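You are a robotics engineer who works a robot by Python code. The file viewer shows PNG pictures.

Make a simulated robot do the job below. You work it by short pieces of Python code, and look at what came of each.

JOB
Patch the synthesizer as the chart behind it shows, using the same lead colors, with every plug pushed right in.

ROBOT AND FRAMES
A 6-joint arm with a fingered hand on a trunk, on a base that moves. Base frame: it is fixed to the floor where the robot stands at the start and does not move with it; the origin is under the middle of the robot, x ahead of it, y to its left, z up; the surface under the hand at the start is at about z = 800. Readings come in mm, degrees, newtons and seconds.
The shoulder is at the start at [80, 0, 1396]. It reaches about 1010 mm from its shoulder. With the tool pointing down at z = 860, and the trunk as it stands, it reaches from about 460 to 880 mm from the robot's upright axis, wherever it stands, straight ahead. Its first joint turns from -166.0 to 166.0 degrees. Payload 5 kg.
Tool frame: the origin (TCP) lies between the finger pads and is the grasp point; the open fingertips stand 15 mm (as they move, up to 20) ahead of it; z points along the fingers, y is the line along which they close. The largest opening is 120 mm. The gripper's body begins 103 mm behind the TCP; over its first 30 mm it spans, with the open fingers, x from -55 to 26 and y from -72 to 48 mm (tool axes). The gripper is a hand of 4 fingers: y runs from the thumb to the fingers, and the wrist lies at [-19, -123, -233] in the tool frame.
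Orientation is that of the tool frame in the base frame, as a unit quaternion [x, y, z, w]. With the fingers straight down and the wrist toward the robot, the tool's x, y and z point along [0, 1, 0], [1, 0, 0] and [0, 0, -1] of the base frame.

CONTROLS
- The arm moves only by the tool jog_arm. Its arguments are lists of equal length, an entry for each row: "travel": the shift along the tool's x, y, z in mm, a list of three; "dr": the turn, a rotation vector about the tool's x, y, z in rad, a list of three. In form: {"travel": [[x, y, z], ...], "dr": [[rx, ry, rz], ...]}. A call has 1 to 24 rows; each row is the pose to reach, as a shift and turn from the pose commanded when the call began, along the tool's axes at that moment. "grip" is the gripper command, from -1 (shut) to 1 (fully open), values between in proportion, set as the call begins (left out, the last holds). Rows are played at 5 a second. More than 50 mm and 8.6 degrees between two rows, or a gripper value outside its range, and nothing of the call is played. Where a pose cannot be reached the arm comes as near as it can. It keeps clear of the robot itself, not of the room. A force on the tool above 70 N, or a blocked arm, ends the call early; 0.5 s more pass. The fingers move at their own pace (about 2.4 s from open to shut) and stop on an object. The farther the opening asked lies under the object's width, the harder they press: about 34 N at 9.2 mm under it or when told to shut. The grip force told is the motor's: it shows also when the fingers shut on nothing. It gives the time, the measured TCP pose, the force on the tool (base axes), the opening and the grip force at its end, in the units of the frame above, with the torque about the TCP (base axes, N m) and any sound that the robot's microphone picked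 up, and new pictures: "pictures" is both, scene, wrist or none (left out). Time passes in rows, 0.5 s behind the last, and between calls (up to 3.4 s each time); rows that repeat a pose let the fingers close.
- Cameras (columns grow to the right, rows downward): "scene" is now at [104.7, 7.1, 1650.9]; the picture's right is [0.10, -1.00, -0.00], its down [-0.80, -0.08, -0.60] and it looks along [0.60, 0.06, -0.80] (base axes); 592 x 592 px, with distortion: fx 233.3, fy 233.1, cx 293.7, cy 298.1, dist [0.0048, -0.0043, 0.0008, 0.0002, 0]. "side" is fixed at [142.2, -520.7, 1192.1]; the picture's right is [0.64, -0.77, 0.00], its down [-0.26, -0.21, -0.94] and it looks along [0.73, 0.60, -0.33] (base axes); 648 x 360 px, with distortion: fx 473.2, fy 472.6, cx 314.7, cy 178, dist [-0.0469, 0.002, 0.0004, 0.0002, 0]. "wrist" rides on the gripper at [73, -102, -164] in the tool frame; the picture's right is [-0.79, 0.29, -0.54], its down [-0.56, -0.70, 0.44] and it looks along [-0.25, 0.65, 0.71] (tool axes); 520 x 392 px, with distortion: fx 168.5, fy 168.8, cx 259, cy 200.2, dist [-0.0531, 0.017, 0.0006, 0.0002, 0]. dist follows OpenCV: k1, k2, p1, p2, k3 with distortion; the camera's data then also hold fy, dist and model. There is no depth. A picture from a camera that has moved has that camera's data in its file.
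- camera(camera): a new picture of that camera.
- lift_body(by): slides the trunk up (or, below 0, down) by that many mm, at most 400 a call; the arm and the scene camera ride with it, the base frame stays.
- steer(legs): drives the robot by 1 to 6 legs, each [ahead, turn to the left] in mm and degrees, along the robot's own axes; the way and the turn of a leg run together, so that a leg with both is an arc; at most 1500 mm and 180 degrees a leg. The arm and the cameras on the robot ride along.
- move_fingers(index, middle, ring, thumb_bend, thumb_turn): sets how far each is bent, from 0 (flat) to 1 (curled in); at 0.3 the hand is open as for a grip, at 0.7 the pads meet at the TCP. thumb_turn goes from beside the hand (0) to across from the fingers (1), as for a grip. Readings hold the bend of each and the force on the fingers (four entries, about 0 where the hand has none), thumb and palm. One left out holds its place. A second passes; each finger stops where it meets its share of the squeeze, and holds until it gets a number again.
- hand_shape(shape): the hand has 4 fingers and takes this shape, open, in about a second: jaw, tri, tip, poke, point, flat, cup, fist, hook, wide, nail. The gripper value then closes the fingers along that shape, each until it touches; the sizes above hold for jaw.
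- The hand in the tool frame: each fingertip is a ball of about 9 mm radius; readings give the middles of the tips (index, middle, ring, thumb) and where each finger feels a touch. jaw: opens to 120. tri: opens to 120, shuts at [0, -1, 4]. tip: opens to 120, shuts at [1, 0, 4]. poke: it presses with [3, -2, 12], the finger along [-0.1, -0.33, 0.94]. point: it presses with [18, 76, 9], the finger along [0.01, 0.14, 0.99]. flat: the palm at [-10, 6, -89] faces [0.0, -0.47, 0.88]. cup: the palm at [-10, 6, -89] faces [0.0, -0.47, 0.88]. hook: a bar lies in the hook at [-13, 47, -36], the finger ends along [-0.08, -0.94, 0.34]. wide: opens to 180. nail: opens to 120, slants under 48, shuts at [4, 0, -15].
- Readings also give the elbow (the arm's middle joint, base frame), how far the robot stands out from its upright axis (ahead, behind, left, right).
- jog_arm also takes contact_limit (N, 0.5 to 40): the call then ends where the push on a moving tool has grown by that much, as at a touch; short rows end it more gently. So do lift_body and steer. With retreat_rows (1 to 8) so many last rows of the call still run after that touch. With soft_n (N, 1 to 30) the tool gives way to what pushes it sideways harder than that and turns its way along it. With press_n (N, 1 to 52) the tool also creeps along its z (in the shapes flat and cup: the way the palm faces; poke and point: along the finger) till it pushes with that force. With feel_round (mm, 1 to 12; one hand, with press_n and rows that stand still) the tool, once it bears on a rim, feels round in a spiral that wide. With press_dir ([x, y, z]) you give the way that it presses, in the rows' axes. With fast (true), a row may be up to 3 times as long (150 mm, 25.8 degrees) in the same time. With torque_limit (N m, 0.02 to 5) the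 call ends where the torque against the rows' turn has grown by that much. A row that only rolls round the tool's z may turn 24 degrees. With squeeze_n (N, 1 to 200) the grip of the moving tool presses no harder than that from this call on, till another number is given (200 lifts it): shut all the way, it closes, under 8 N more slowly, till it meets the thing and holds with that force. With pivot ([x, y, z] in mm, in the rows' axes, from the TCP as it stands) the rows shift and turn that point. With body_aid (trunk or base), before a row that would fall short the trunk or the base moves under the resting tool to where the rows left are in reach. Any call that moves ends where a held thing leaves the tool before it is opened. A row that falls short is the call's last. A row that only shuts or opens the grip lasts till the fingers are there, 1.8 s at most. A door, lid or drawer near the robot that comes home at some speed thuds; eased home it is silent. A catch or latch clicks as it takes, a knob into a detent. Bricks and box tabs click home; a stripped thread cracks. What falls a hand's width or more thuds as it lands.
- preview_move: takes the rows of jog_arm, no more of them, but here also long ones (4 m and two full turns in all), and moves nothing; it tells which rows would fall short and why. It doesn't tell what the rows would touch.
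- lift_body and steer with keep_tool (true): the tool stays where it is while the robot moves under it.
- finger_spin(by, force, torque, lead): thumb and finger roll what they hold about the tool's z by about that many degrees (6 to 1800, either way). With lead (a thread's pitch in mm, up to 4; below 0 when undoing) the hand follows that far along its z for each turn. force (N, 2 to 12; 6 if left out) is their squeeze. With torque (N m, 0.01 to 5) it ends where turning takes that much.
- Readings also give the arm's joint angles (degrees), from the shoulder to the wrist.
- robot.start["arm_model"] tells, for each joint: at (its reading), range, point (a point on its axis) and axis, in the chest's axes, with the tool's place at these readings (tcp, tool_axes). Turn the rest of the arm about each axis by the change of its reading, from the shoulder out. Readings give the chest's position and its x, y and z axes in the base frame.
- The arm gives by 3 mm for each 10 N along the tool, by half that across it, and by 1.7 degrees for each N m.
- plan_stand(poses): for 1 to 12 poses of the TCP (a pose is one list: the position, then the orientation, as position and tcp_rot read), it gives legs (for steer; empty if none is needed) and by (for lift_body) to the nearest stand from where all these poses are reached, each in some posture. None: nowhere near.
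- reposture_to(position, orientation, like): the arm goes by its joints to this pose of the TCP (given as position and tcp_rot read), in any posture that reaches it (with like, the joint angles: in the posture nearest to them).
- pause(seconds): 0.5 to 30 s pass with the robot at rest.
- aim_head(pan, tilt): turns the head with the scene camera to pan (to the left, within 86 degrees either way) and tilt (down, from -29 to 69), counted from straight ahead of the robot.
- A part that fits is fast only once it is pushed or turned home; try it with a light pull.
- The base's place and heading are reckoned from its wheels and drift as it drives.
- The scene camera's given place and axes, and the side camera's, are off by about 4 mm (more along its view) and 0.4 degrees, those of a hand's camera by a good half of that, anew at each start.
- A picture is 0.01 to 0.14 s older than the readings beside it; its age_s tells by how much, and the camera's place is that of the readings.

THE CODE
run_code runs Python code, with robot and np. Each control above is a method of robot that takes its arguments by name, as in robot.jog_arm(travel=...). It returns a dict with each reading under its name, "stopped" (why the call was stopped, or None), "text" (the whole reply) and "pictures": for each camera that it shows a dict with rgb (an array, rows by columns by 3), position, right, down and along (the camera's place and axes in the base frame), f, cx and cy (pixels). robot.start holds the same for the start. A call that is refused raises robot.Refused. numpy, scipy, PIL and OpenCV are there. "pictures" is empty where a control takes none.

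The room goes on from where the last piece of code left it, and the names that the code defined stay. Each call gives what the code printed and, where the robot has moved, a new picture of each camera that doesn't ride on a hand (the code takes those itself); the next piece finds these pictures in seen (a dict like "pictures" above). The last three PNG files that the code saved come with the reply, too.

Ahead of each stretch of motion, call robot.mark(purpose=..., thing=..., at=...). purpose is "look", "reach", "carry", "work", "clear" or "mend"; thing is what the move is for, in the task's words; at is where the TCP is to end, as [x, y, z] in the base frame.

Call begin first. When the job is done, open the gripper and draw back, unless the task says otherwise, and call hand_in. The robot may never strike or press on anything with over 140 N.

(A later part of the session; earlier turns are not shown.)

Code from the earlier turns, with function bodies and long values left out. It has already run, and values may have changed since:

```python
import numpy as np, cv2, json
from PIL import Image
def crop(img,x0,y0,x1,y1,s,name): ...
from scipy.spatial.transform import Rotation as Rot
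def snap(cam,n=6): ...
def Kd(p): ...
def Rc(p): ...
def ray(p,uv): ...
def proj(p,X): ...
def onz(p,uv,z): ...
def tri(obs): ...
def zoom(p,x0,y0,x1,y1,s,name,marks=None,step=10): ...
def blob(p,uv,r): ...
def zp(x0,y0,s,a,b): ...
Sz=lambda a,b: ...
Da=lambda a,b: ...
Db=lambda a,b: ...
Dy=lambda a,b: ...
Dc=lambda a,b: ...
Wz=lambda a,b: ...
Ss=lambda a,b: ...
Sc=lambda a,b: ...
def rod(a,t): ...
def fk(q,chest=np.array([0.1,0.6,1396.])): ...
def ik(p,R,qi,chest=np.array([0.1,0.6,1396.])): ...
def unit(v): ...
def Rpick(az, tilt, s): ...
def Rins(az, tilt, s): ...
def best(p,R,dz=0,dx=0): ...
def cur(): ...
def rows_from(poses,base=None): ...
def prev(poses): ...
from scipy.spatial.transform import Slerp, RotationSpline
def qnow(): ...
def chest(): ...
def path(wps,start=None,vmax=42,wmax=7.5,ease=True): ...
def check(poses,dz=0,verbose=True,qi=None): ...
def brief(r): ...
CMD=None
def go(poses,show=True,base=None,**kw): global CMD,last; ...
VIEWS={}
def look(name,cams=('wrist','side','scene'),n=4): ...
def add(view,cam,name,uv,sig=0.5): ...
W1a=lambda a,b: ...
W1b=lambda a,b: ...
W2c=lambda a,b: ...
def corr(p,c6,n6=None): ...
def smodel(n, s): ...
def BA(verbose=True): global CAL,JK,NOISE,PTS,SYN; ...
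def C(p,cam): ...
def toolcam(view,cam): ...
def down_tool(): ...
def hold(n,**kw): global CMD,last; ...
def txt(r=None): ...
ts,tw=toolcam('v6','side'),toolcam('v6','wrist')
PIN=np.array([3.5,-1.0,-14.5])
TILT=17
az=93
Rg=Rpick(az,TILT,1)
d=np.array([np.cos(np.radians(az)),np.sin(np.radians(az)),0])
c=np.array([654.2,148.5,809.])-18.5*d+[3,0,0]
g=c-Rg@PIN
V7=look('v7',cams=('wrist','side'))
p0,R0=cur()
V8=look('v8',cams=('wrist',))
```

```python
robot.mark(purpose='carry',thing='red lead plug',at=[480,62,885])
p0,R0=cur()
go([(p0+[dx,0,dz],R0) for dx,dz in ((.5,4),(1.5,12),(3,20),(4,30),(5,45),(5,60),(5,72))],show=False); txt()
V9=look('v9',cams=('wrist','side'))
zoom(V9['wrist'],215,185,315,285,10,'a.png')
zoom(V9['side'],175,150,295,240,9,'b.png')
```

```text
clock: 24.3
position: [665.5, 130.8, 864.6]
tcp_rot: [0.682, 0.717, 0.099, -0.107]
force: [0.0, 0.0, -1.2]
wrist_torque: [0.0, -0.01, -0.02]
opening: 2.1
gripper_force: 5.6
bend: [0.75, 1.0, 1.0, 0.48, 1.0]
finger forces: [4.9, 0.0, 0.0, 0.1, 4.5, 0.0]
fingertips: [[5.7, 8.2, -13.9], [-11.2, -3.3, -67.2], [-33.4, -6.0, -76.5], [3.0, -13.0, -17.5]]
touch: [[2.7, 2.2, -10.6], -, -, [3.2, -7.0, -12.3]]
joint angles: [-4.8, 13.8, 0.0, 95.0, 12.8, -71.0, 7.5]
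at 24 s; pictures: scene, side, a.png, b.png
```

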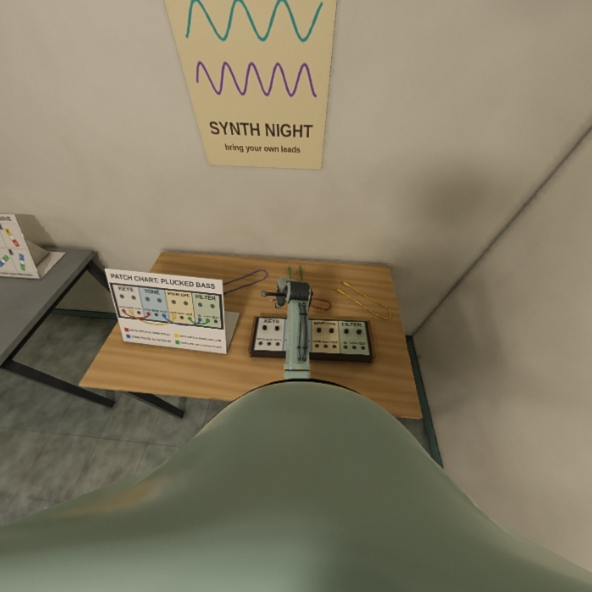

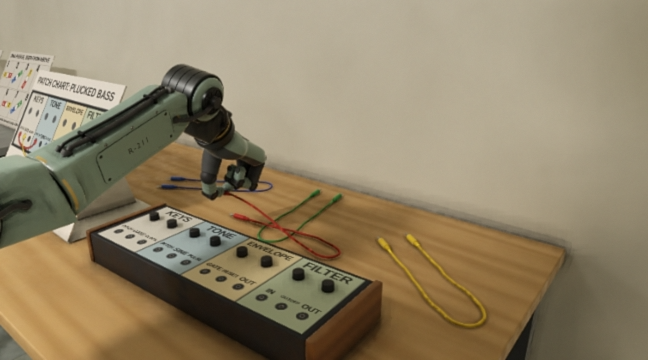

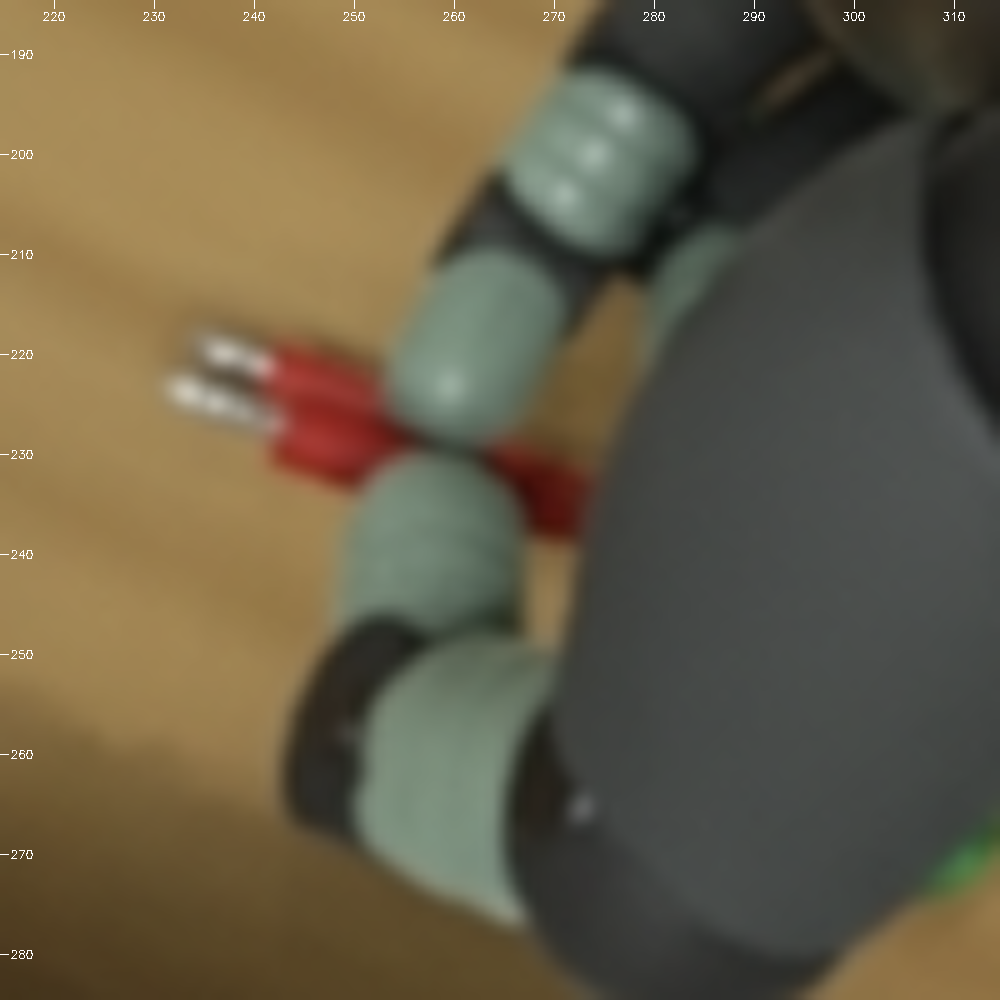

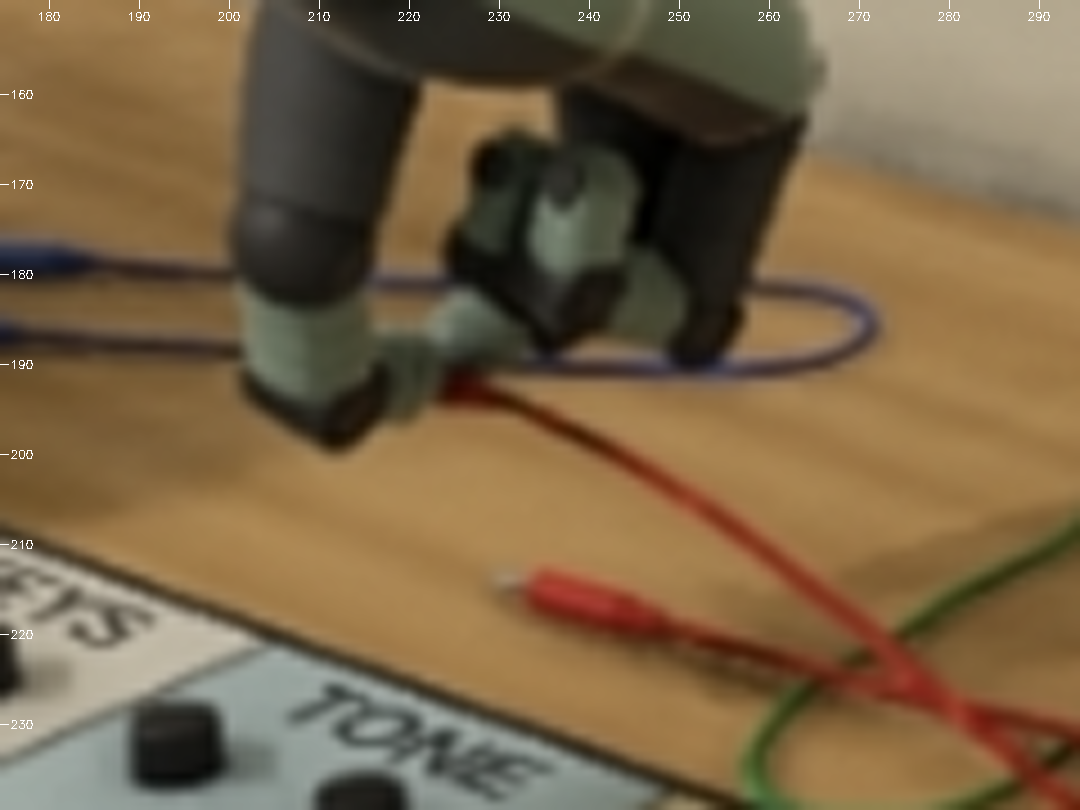

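```python
def plug_in_tool(view,tip_uv,front_uv,center):
    # plug axis lies in the plane that the wrist camera sees; depth from the touch points
    tw=toolcam(view,'wrist'); v=ray(tw,[tip_uv,front_uv]); n=unit(np.cross(v[0],v[1]))
    return n,(center-tw['position'])@n,v,tw
n,off,v,tw=plug_in_tool('v9',(231.7,222.9),(242.7,227.4),np.array([3,-2.4,-10.8])); print(n,off)
a_t=np.array([np.cos(np.radians(17)),0,np.sin(np.radians(17))]); print(n@a_t)
def closest(o,dv,c,a):
    A=np.c_[dv,-a]; t=np.linalg.lstsq(A,c-o,rcond=None)[0]; return t[1],np.linalg.norm(o+dv*t[0]-c-a*t[1])
c_t=np.array([3,-2.4,-10.8])
print([closest(tw['position'],x,c_t,a_t) for x in v])
tip_t=c_t+a_t*32.5
Ri=Rins(-80,73,1); print(Ri@a_t)
target=JK[3]+[0,0,15]-Ri@tip_t; print(target)
p0,R0=CMD; sl=Slerp([0,1],Rot.from_matrix([R0,Ri]))
pp=path([(np.array([610,110,915.]),sl(.35).as_matrix()),(np.array([520,70,925.]),sl(.8).as_matrix()),(target+[0,0,12],Ri),(target,Ri)],start=CMD,vmax=30,wmax=7)
check(pp); print(prev(pp))
```

```text
[-0.16983485 -0.86525019  0.47169719] -1.2343393413732657
-0.024502964470363296
[(np.float64(32.5450166456924), np.float64(2.032400812620868)), (np.float64(18.95982780014515), np.float64(1.6994216653413017))]
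[ 2.39179255e-18 -2.60310534e-17 -1.00000000e+00]
[483.99632671  51.77392745 900.1246064 ]
[660. 128. 872.] [ -6.  13.  97.   9. -73.   8.] err 0.0 elb [ 212.   14. 1010.] wr [ 542.   48. 1095.] cam [ 557.  155. 1049.]
[649. 125. 886.] [ -9.  13. 102.   2. -77.   8.] err 0.0 elb [ 207.   20. 1009.] wr [ 528.   70. 1115.] cam [ 543.  171. 1057.]
[638. 121. 898.] [-12.  12. 105.  -5. -80.   7.] err 0.0 elb [ 202.   26. 1007.] wr [ 514.   91. 1130.] cam [ 529.  185. 1062.]
[626. 116. 908.] [-15.  12. 108. -11. -83.   6.] err 0.0 elb [ 195.   31. 1006.] wr [ 499.  112. 1140.] cam [ 515.  198. 1061.]
[613. 111. 914.] [-18.  11. 110. -18. -85.   5.] err 0.0 elb [ 187.   36. 1004.] wr [ 484.  133. 1143.] cam [ 499.  209. 1056.]
[600. 106. 917.] [-21.   9. 111. -25. -86.   3.] err 0.0 elb [ 176.   38. 1001.] wr [ 467.  153. 1141.] cam [ 484.  219. 1045.]
[586. 100. 920.] [-25.   8. 112. -32. -87.   2.] err 0.0 elb [164.  39. 999.] wr [ 449.  171. 1134.] cam [ 467.  226. 1032.]
[570.  93. 922.] [-28.   6. 113. -39. -87.   1.] err 0.0 elb [151.  38. 996.] wr [ 431.  187. 1125.] cam [ 449.  230. 1018.]
[555.  86. 923.] [-31.   4. 113. -45. -87.   0.] err 0.0 elb [138.  36. 994.] wr [ 412.  202. 1113.] cam [ 432.  232. 1001.]
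[540.  79. 924.] [-34.   2. 112. -52. -88.  -0.] err 0.0 elb [125.  31. 992.] wr [ 393.  215. 1098.] cam [414. 232. 984.]
[525.  72. 925.] [-37.   0. 111. -58. -88.  -1.] err 0.0 elb [113.  25. 990.] wr [ 375.  225. 1080.] cam [398. 230. 965.]
[510.  65. 924.] [-40.  -2. 110. -64. -88.  -1.] err 0.0 elb [101.  18. 989.] wr [ 357.  233. 1059.] cam [381. 225. 944.]
[493.  56. 920.] [-43.  -4. 108. -70. -89.   0.] err 0.0 elb [ 88.   8. 988.] wr [ 337.  238. 1033.] cam [363. 217. 920.]
[484.  52. 913.] [-45.  -5. 104. -76. -89.   1.] err 0.0 elb [ 83.   3. 988.] wr [ 325.  244. 1001.] cam [353. 210. 893.]
[484.  52. 900.] [-45.  -5. 101. -76. -88.   4.] err 0.0 elb [ 83.   3. 988.] wr [325. 244. 987.] cam [353. 210. 878.]
every row is in reach
fingertips at the last pose, as now bent (base frame): [[489.0, 68.0, 898.0], [470.0, 112.0, 930.0], [467.0, 112.0, 954.0], [467.0, 66.0, 902.0]]
at 24 s; pictures: scene, side
```

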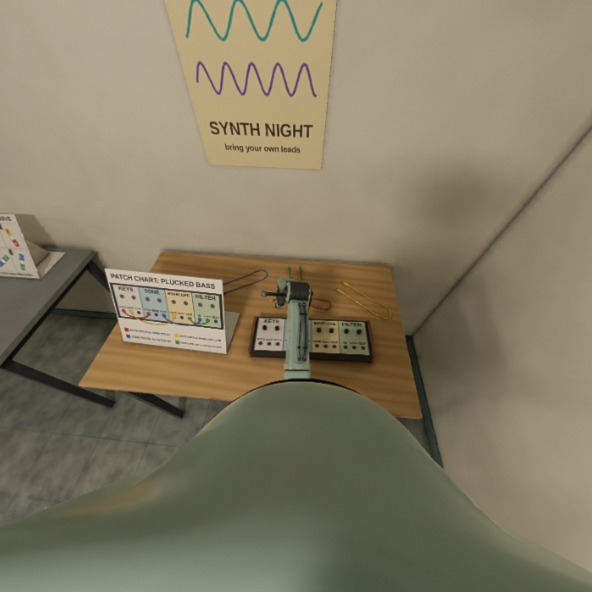

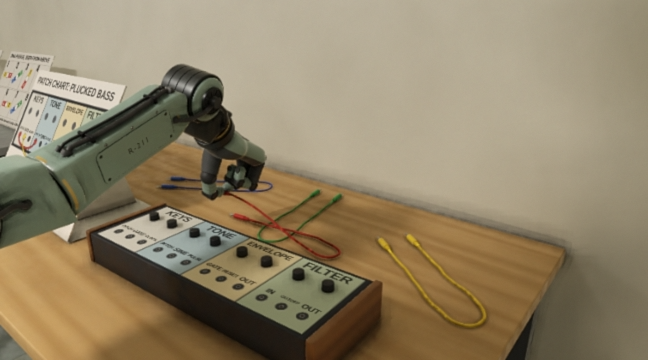

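```python
robot.mark(purpose='carry',thing='red lead plug to TONE PITCH',at=target.round().tolist())
go(pp,show=False); txt()
V10=look('v10',n=6)
w=C(V10['wrist'],'wrist'); sd=C(V10['side'],'side'); p,R=cur()
zoom(w,180,180,300,290,9,'a.png',marks=proj(w,[JK[3],p+R@tip_t]))
zoom(sd,120,180,200,250,14,'b.png',marks=proj(sd,[JK[3],p+R@tip_t]))
zoom(w,0,0,520,392,2,'c.png',step=40,marks=proj(w,JK))
```

```text
clock: 27.8
position: [483.1, 52.2, 896.8]
tcp_rot: [0.517, 0.615, -0.382, 0.456]
force: [1.1, 0.0, -0.4]
wrist_torque: [0.0, 0.0, 0.0]
opening: 0.9
gripper_force: 5.1
bend: [0.75, 1.0, 1.0, 0.48, 1.0]
finger forces: [6.4, 0.1, 0.0, 0.0, 6.0, 0.1]
fingertips: [[5.7, 8.2, -13.9], [-11.1, -1.8, -70.5], [-33.0, -5.6, -78.2], [3.0, -13.0, -17.5]]
touch: [[3.6, 0.8, -10.3], -, -, [4.0, -6.4, -11.0]]
joint angles: [-45.0, -4.9, 0.0, 101.0, -76.3, -88.3, 3.8]
at 28 s; pictures: scene, side, a.png, b.png, c.png
```

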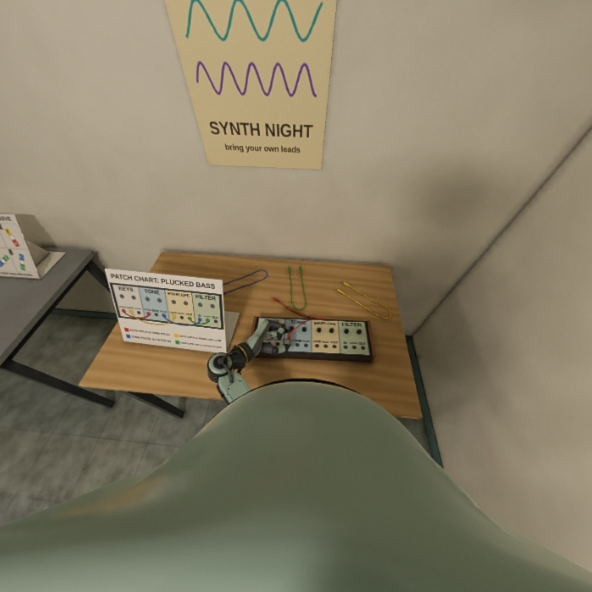

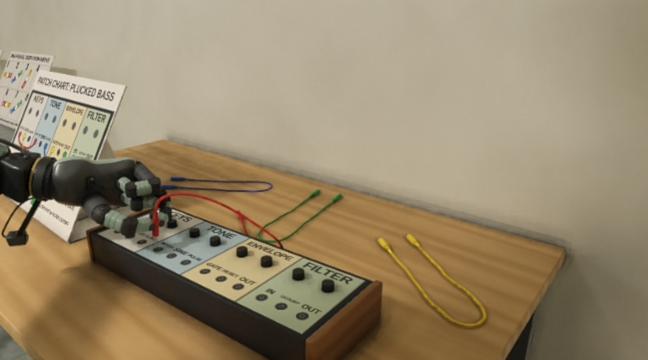

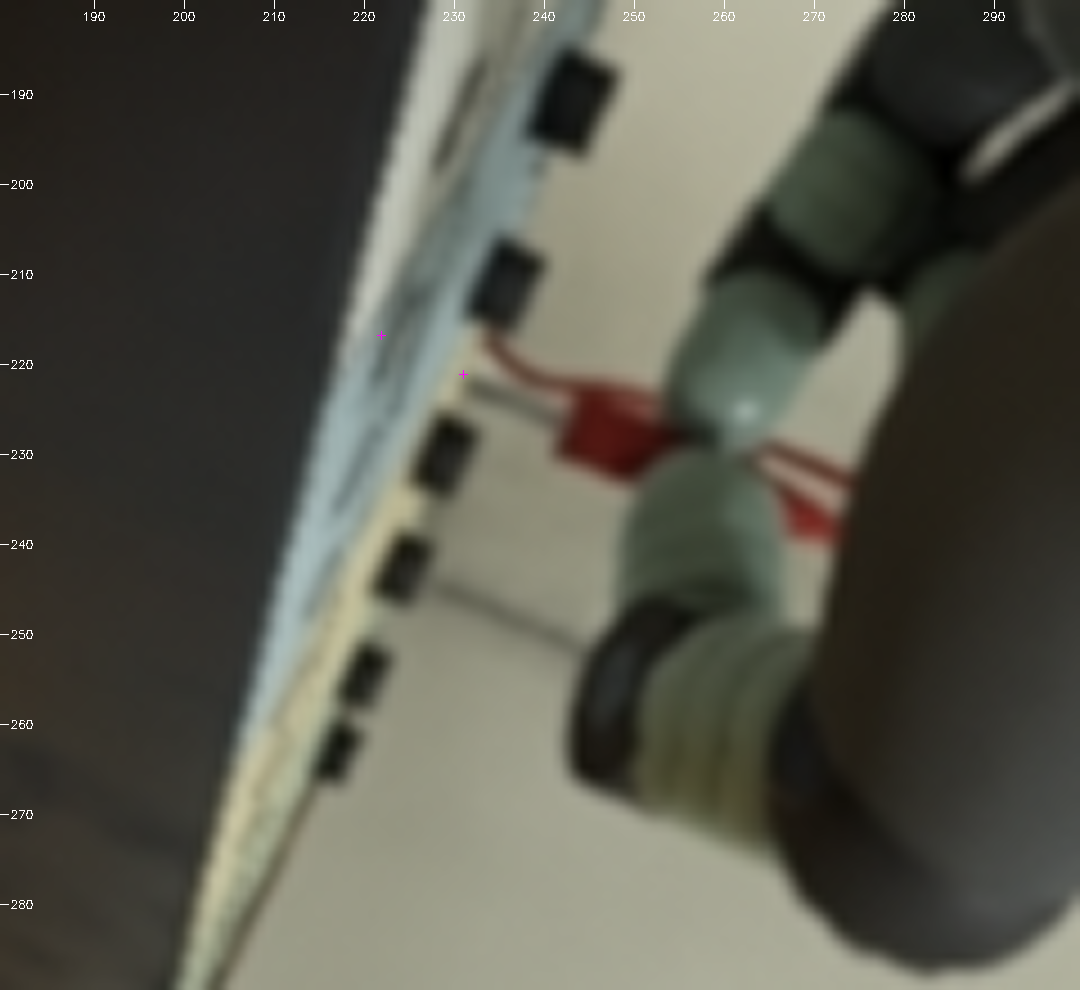

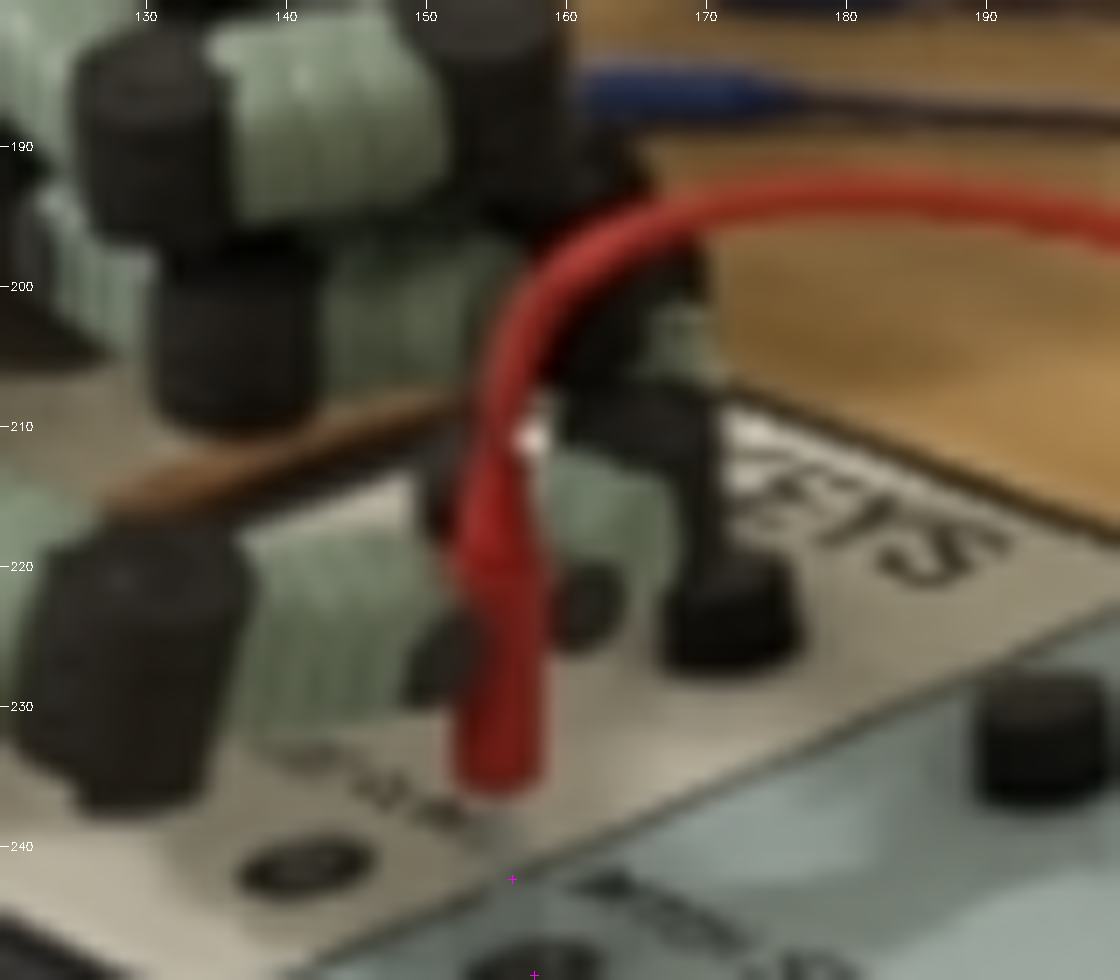

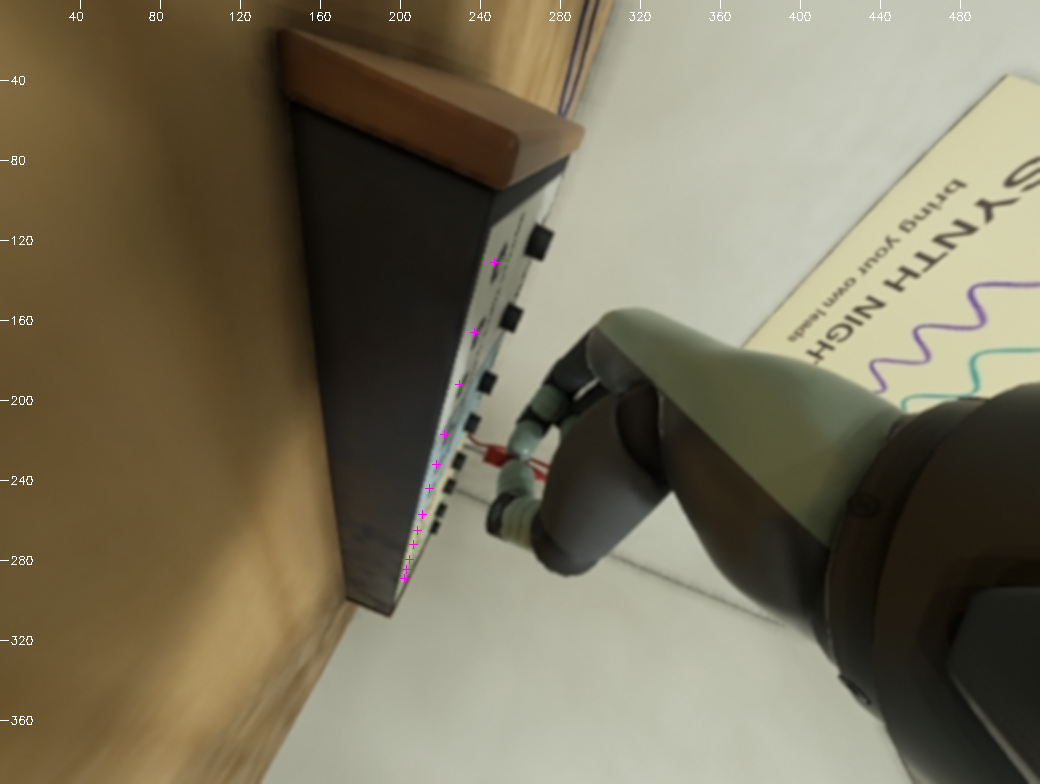

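```python
Z=lambda a,b:zp(180,180,9,a,b)
for i,(a,b) in {2:(573,102),3:(505,285),4:(445,455),5:(404,569),6:(365,676),7:(338,750)}.items(): add('v10','wrist','K%d'%i,Z(a,b),0.5)
add('v10','wrist','K0',blob(V10['wrist'],(269.5,121),(10,11)),0.7); add('v10','wrist','K1',blob(V10['wrist'],(255.5,158.7),(8,9)),0.7)
BA()
def CV(view,cam): return corr(VIEWS[view][cam],CAL[cam],NOISE.get(view) if cam=='wrist' else None)
w=CV('v10','wrist'); sd=CV('v10','side')
Zs=lambda a,b:zp(120,180,14,a,b)
F,e=tri([(w,Z(566,427)),(sd,Zs(496,780))]); print('front',F,e)
def axis2(w,wa,wb,sd,sa,sb):
    v=ray(w,[wa,wb]); n1=np.cross(v[0],v[1]); v=ray(sd,[sa,sb]); n2=np.cross(v[0],v[1]); a=unit(np.cross(n1,n2)); return a if a[2]<0 else -a
a=axis2(w,Z(468,383),Z(820,525),sd,Zs(496,780),Zs(499,480)); print('axis',a,'tool',R.T@a)
print('tip',F+14*a,'jack',JK[3], 'front in tool',R.T@(F-p))
zoom(w,200,100,300,240,7,'a.png',marks=proj(w,JK))
```

```text
{('side', 'v0'): np.float64(0.27), ('scene', 'v0'): np.float64(0.23), ('wrist', 'v0'): np.float64(0.33), ('wrist', 'v1'): np.float64(0.25), ('wrist', 'v2'): np.float64(0.15), ('wrist', 'v3'): np.float64(0.22), ('wrist', 'v4'): np.float64(0.13), ('wrist', 'v10'): np.float64(0.27), ('tool', 'v1'): array([0.48, 0.15])}
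{'side': array([ 0.62, -0.78,  3.5 , -0.18, -0.05,  0.05]), 'scene': array([ 0.67,  1.51,  0.61, -0.29,  0.02, -0.19]), 'wrist': array([ 1.83,  0.22, -1.38, -0.18,  0.11,  0.1 ])}
syn [484.3 -21.7 853.6   3.1 104.9  32.  110.4 -25.6  63.9  48.    5.1] sd [1.13 0.57 0.69 0.1 ]
{'v0': array([ 0.12, -0.06, -0.01, -0.03, -0.04,  0.01]), 'v1': array([-0.18,  0.16, -0.01, -0.01,  0.04, -0.06]), 'v10': array([-0.15, -0.01, -0.01,  0.06,  0.01, -0.05]), 'v2': array([ 0.2 , -0.23, -0.02, -0.04, -0.02,  0.02]), 'v3': array([ 0.13,  0.19,  0.17,  0.04, -0.03,  0.01]), 'v4': array([-0.12, -0.03, -0.1 , -0.01,  0.03,  0.  ])}
b1_back [729.8 380.  804.6]
b1_front [712.  414.4 802.9]
b2_back [777.6 411.3 803.2]
b2_front [759.  446.9 802.1]
g1_back [886.  106.  801.1]
g1_front [923.2 111.8 801.9]
g2_back [894.7  50.9 801.8]
g2_front [932.3  57.6 803. ]
redfar_back [713.2 119.1 805. ]
redfar_front [707.9 156.2 804.5]
rednear_back [659.1 108.6 807.6]
rednear_front [655.1 150.1 803.4]
standc [631.7 290.6 804.2]
y1_back [ 781.9 -158.3  801.8]
y1_front [ 802.5 -126.9  804.3]
y2_back [ 827.  -189.2  803.8]
y2_front [ 846.8 -158.9  804.7]
[[ 473.9  167.3  853.6]
 [ 475.7  135.3  853.6]
 [ 477.4  103.4  853.6]
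 [ 479.7   62.5  853.6]
 [ 481.4   30.6  853.6]
 [ 483.1   -1.3  853.6]
 [ 485.4  -42.2  853.6]
 [ 487.1  -74.1  853.6]
 [ 488.9 -106.   853.6]
 [ 491.1 -146.9  853.6]
 [ 492.8 -178.8  853.6]
 [ 494.6 -210.8  853.6]]
front [477.91399063  61.76062392 878.35826871] [array([-0.5,  0. ]), array([ 0. , -0.4])]
axis [-0.0966018   0.07261263 -0.99267089] tool [ 0.9750769  -0.08421103  0.20526455]
tip [476.56156541  62.77720073 864.46087624] jack [479.66112444  62.54578844 853.59610629] front in tool [20.64343187 -3.48356604 -4.48454727]
at 28 s; pictures: a.png
```

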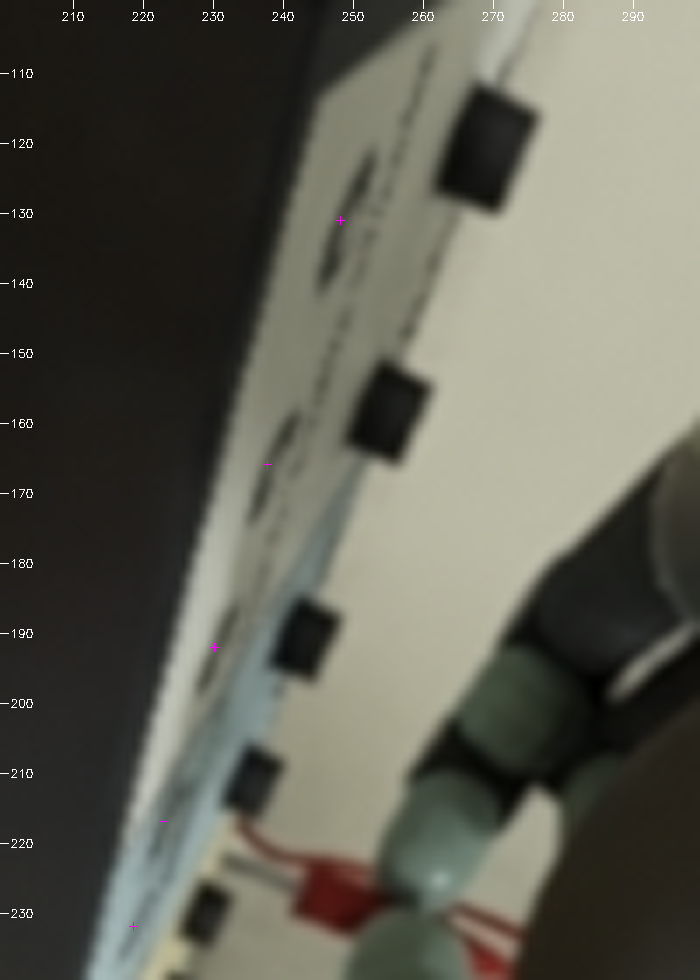

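```python
def align_rot(a,b=np.array([0,0,-1.]),k=1.0):
    ax=np.cross(a,b); s=np.linalg.norm(ax); return Rot.from_rotvec(ax/s*np.arcsin(min(s,1))*k).as_matrix() if s>1e-6 else np.eye(3)
p,R=cur(); a_t=R.T@a; F_t=R.T@(F-p); tip_t=F_t+14*a_t
Rn=align_rot(a,k=.9)@R
CMD=None
go(path([(JK[3]+[0,0,3]-Rn@tip_t,Rn)],vmax=10,wmax=4),show=False); txt()
V11=look('v11',cams=('wrist','side'),n=6)
w=CV('v11','wrist'); sd=CV('v11','side'); p,R=cur()
zoom(w,210,195,290,255,13,'a.png',marks=proj(w,[JK[3],p+R@tip_t,p+R@F_t]))
zoom(sd,130,200,190,260,16,'b.png',marks=proj(sd,[JK[3],p+R@tip_t,p+R@F_t]))
```

```text
clock: 29.0
position: [483.5, 54.4, 891.0]
tcp_rot: [0.519, 0.582, -0.379, 0.498]
force: [0.7, -0.5, 0.1]
wrist_torque: [0.0, 0.0, -0.01]
opening: 1.4
gripper_force: 5.6
bend: [0.75, 1.0, 1.0, 0.48, 1.0]
finger forces: [5.4, 0.0, 0.1, 0.1, 5.1, 0.1]
fingertips: [[5.7, 8.2, -13.9], [-11.2, -3.0, -67.4], [-33.1, -5.2, -76.7], [3.0, -13.0, -17.5]]
touch: [[3.4, 0.8, -11.5], -, -, [4.5, -6.5, -10.9]]
joint angles: [-46.6, -4.5, 0.0, 95.0, -82.7, -88.3, 10.4]
at 29 s; pictures: scene, side, a.png, b.png
```

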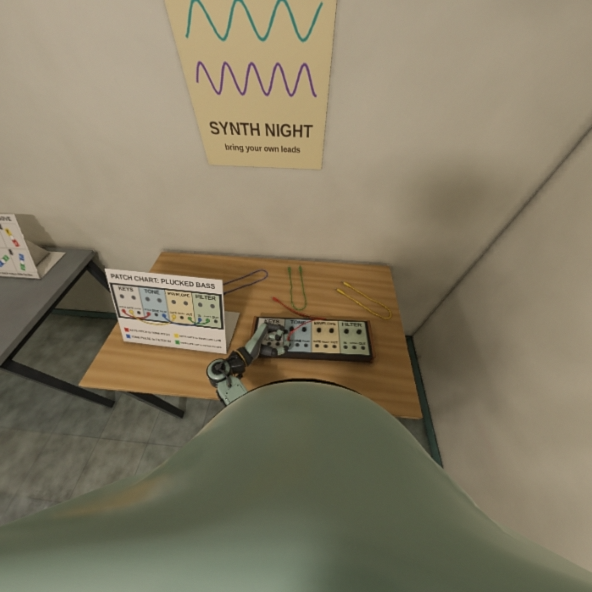

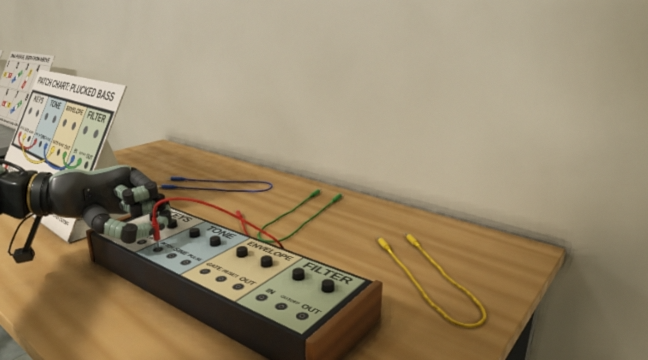

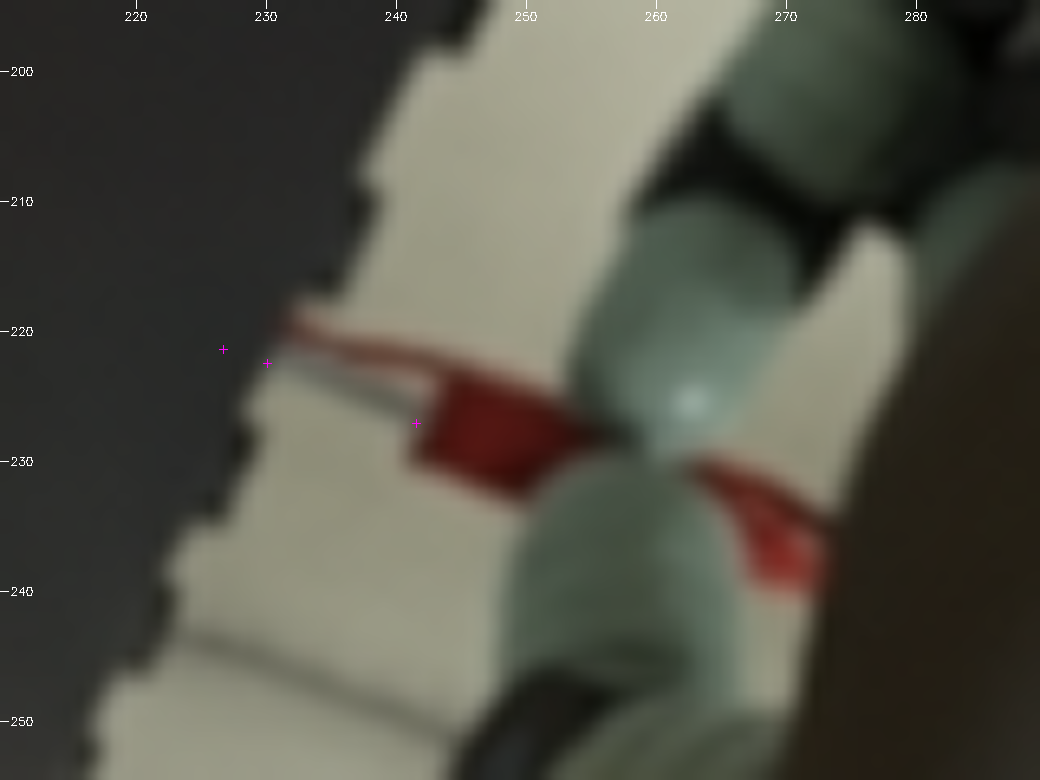

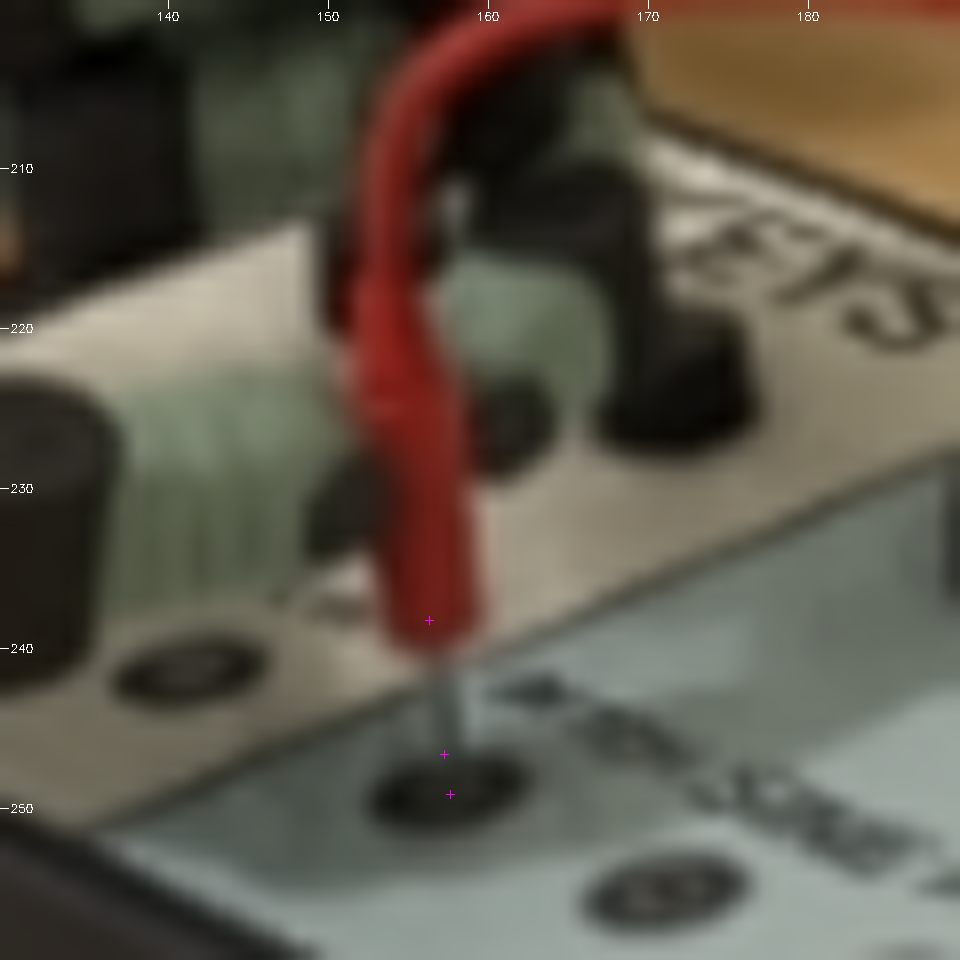

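```python
robot.mark(purpose='work',thing='red lead plug into TONE PITCH',at=(cur()[0]-[0,0,19]).round().tolist())
p0,R0=CMD
go([(p0-[0,0,dz],R0) for dz in np.arange(2,21,2.)],show=False,contact_limit=3.5); txt()
def ins_look(name,j,n=5):
    V=look(name,cams=('wrist','side'),n=n); w=CV(name,'wrist'); sd=CV(name,'side'); p,R=cur()
    u=proj(sd,JK[j])[0]
    A=zoom(w,215,200,285,260,10,None,marks=proj(w,[JK[j],p+R@tip_t,p+R@F_t]))
    B=zoom(sd,u[0]-30,u[1]-48,u[0]+30,u[1]+12,10,None,marks=proj(sd,[JK[j],p+R@tip_t,p+R@F_t]))
    h=min(len(A),len(B)); Image.fromarray(np.hstack([A[:h],B[:h]])).save('a.png')
    print('front above panel (if not slipped)',(p+R@F_t-JK[j]).round(1))
ins_look('v12',3)
```

```text
clock: 30.8
position: [483.0, 55.8, 883.9]
tcp_rot: [0.518, 0.583, -0.379, 0.498]
force: [-2.5, 0.8, -4.5]
wrist_torque: [-0.03, 0.06, 0.03]
opening: 1.6
gripper_force: 9.9
shape: nail
bend: [0.75, 1.0, 1.0, 0.48, 1.0]
finger forces: [7.6, 0.1, 0.0, 0.0, 8.9, 0.0]
fingertips: [[5.7, 8.2, -13.9], [-10.8, -2.0, -70.2], [-32.8, -4.5, -77.3], [4.5, -15.2, -17.6]]
touch: [[1.8, 0.4, -9.1], -, -, [6.5, -8.3, -8.7]]
joint angles: [-46.6, -4.4, 0.0, 93.7, -82.6, -88.2, 11.5]
elbow: [86.3, 1.4, 986.3]
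joints allow a turn about the tool's z of: [60.0, -90.0]
trunk travel left (down, up): [-675.0, 165.0]
robot x, y, heading: [2.1, 0.3, 0.1]
stands out: [537.0, 296.0, 338.0, 338.0]
chest position: [0.2, 0.6, 1396.0]
chest axes: [[1.0, 0.0, 0.0001], [0.0, 1.0, 0.0], [-0.0001, 0.0, 1.0]]
head pan, tilt: [5.6, 53.1]
stopped in row 6: the force on the tool changed by as much as was asked; the commanded pose now lies on the row's line, as far along as the tool got
clock: 30.8
position: [483.0, 55.8, 883.9]
tcp_rot: [0.518, 0.583, -0.379, 0.498]
force: [-2.5, 0.8, -4.5]
wrist_torque: [-0.03, 0.06, 0.03]
opening: 1.6
gripper_force: 9.9
bend: [0.75, 1.0, 1.0, 0.48, 1.0]
finger forces: [7.6, 0.1, 0.0, 0.0, 8.9, 0.0]
fingertips: [[5.7, 8.2, -13.9], [-10.8, -2.0, -70.2], [-32.8, -4.5, -77.3], [4.5, -15.2, -17.6]]
touch: [[1.8, 0.4, -9.1], -, -, [6.5, -8.3, -8.7]]
joint angles: [-46.6, -4.4, 0.0, 93.7, -82.6, -88.2, 11.5]
stopped in row 6: the force on the tool changed by as much as was asked; the commanded pose now lies on the row's line, as far along as the tool got
front above panel (if not slipped) [-0.2  1.6 10.9]
at 31 s; pictures: scene, side, a.png
```

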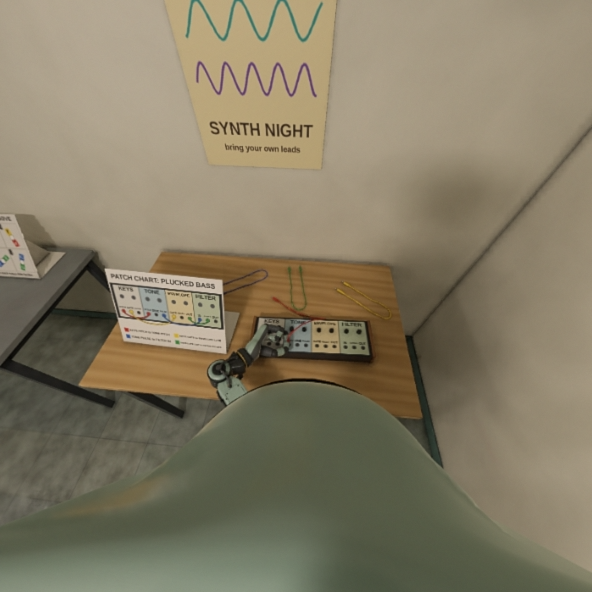

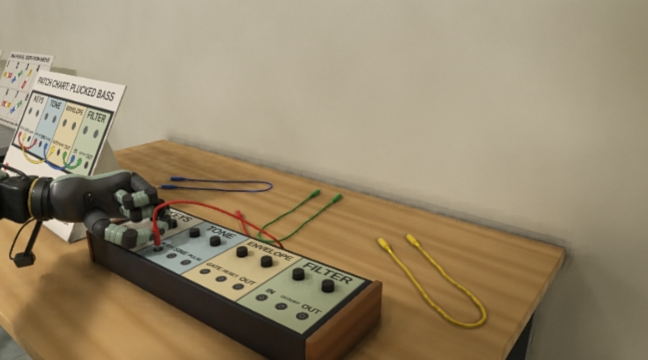

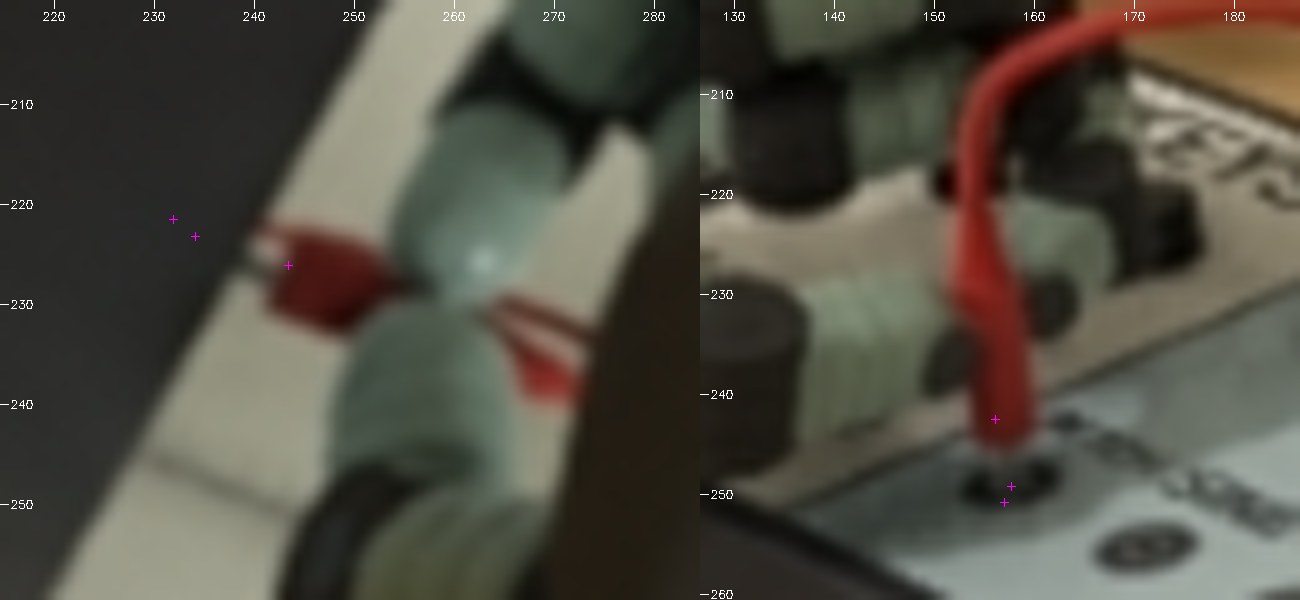

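```python
hold(7,squeeze_n=25,press_n=10,press_dir=down_tool()); txt()
ins_look('v13',3)
```

```text
clock: 32.4
position: [484.3, 54.7, 878.2]
tcp_rot: [0.519, 0.582, -0.378, 0.498]
force: [-2.5, -0.6, 8.6]
mean force: [-2.68, -0.7, 4.76]
wrist_torque: [0.06, 0.07, 0.02]
opening: 0.0
gripper_force: 25.0
bend: [0.76, 1.0, 1.0, 0.48, 1.0]
finger forces: [22.9, 0.0, 0.0, 0.0, 22.8, 0.0]
fingertips: [[6.0, 6.8, -14.2], [-10.8, -2.0, -70.2], [-32.8, -4.5, -77.3], [2.5, -13.8, -15.8]]
touch: [[4.0, 1.6, -9.8], -, -, [7.4, -8.2, -8.3]]
joint angles: [-46.5, -4.1, 0.0, 92.4, -82.7, -88.0, 12.6]
front above panel (if not slipped) [1.1 0.5 5.2]
at 32 s; pictures: scene, side, a.png
```

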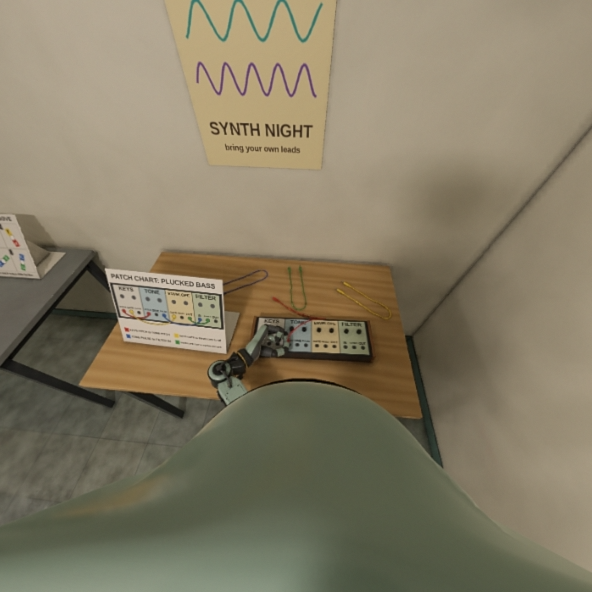

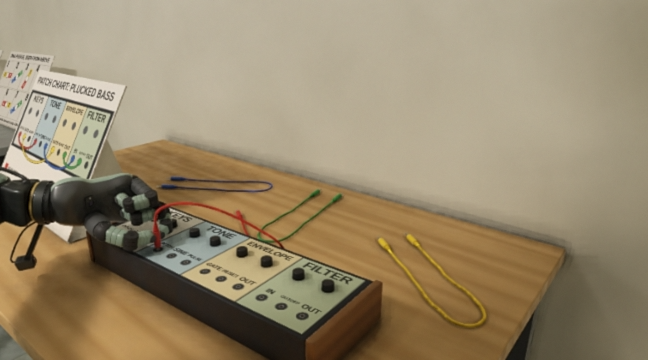

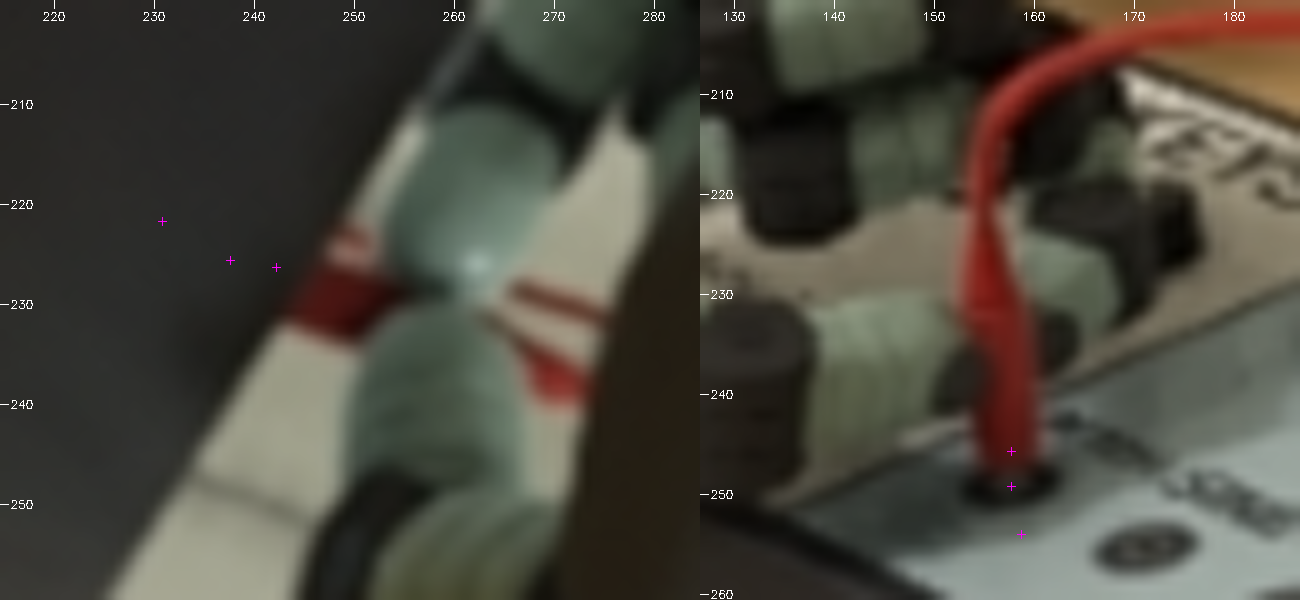

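```python
hold(8,press_n=18,press_dir=down_tool()); txt()
ins_look('v14',3)
```

```text
clock: 34.4
position: [483.5, 55.9, 871.7]
tcp_rot: [0.52, 0.583, -0.375, 0.499]
force: [-5.4, -2.0, 15.5]
mean force: [-3.86, -1.36, 11.71]
wrist_torque: [0.12, 0.21, 0.07]
opening: 0.0
gripper_force: 24.5
bend: [0.75, 1.0, 1.0, 0.48, 1.0]
finger forces: [25.1, 0.0, 0.1, 0.0, 26.8, 0.0]
fingertips: [[6.0, 6.8, -14.2], [-10.8, -2.0, -70.2], [-32.8, -4.5, -77.3], [-0.2, -13.8, -16.5]]
touch: [[2.1, 1.3, -7.1], -, -, [5.1, -8.2, -8.2]]
joint angles: [-46.5, -4.0, 0.0, 91.0, -82.7, -87.8, 14.0]
heard: snap
front above panel (if not slipped) [ 0.4  1.8 -1.3]
at 34 s; pictures: scene, side, a.png
```

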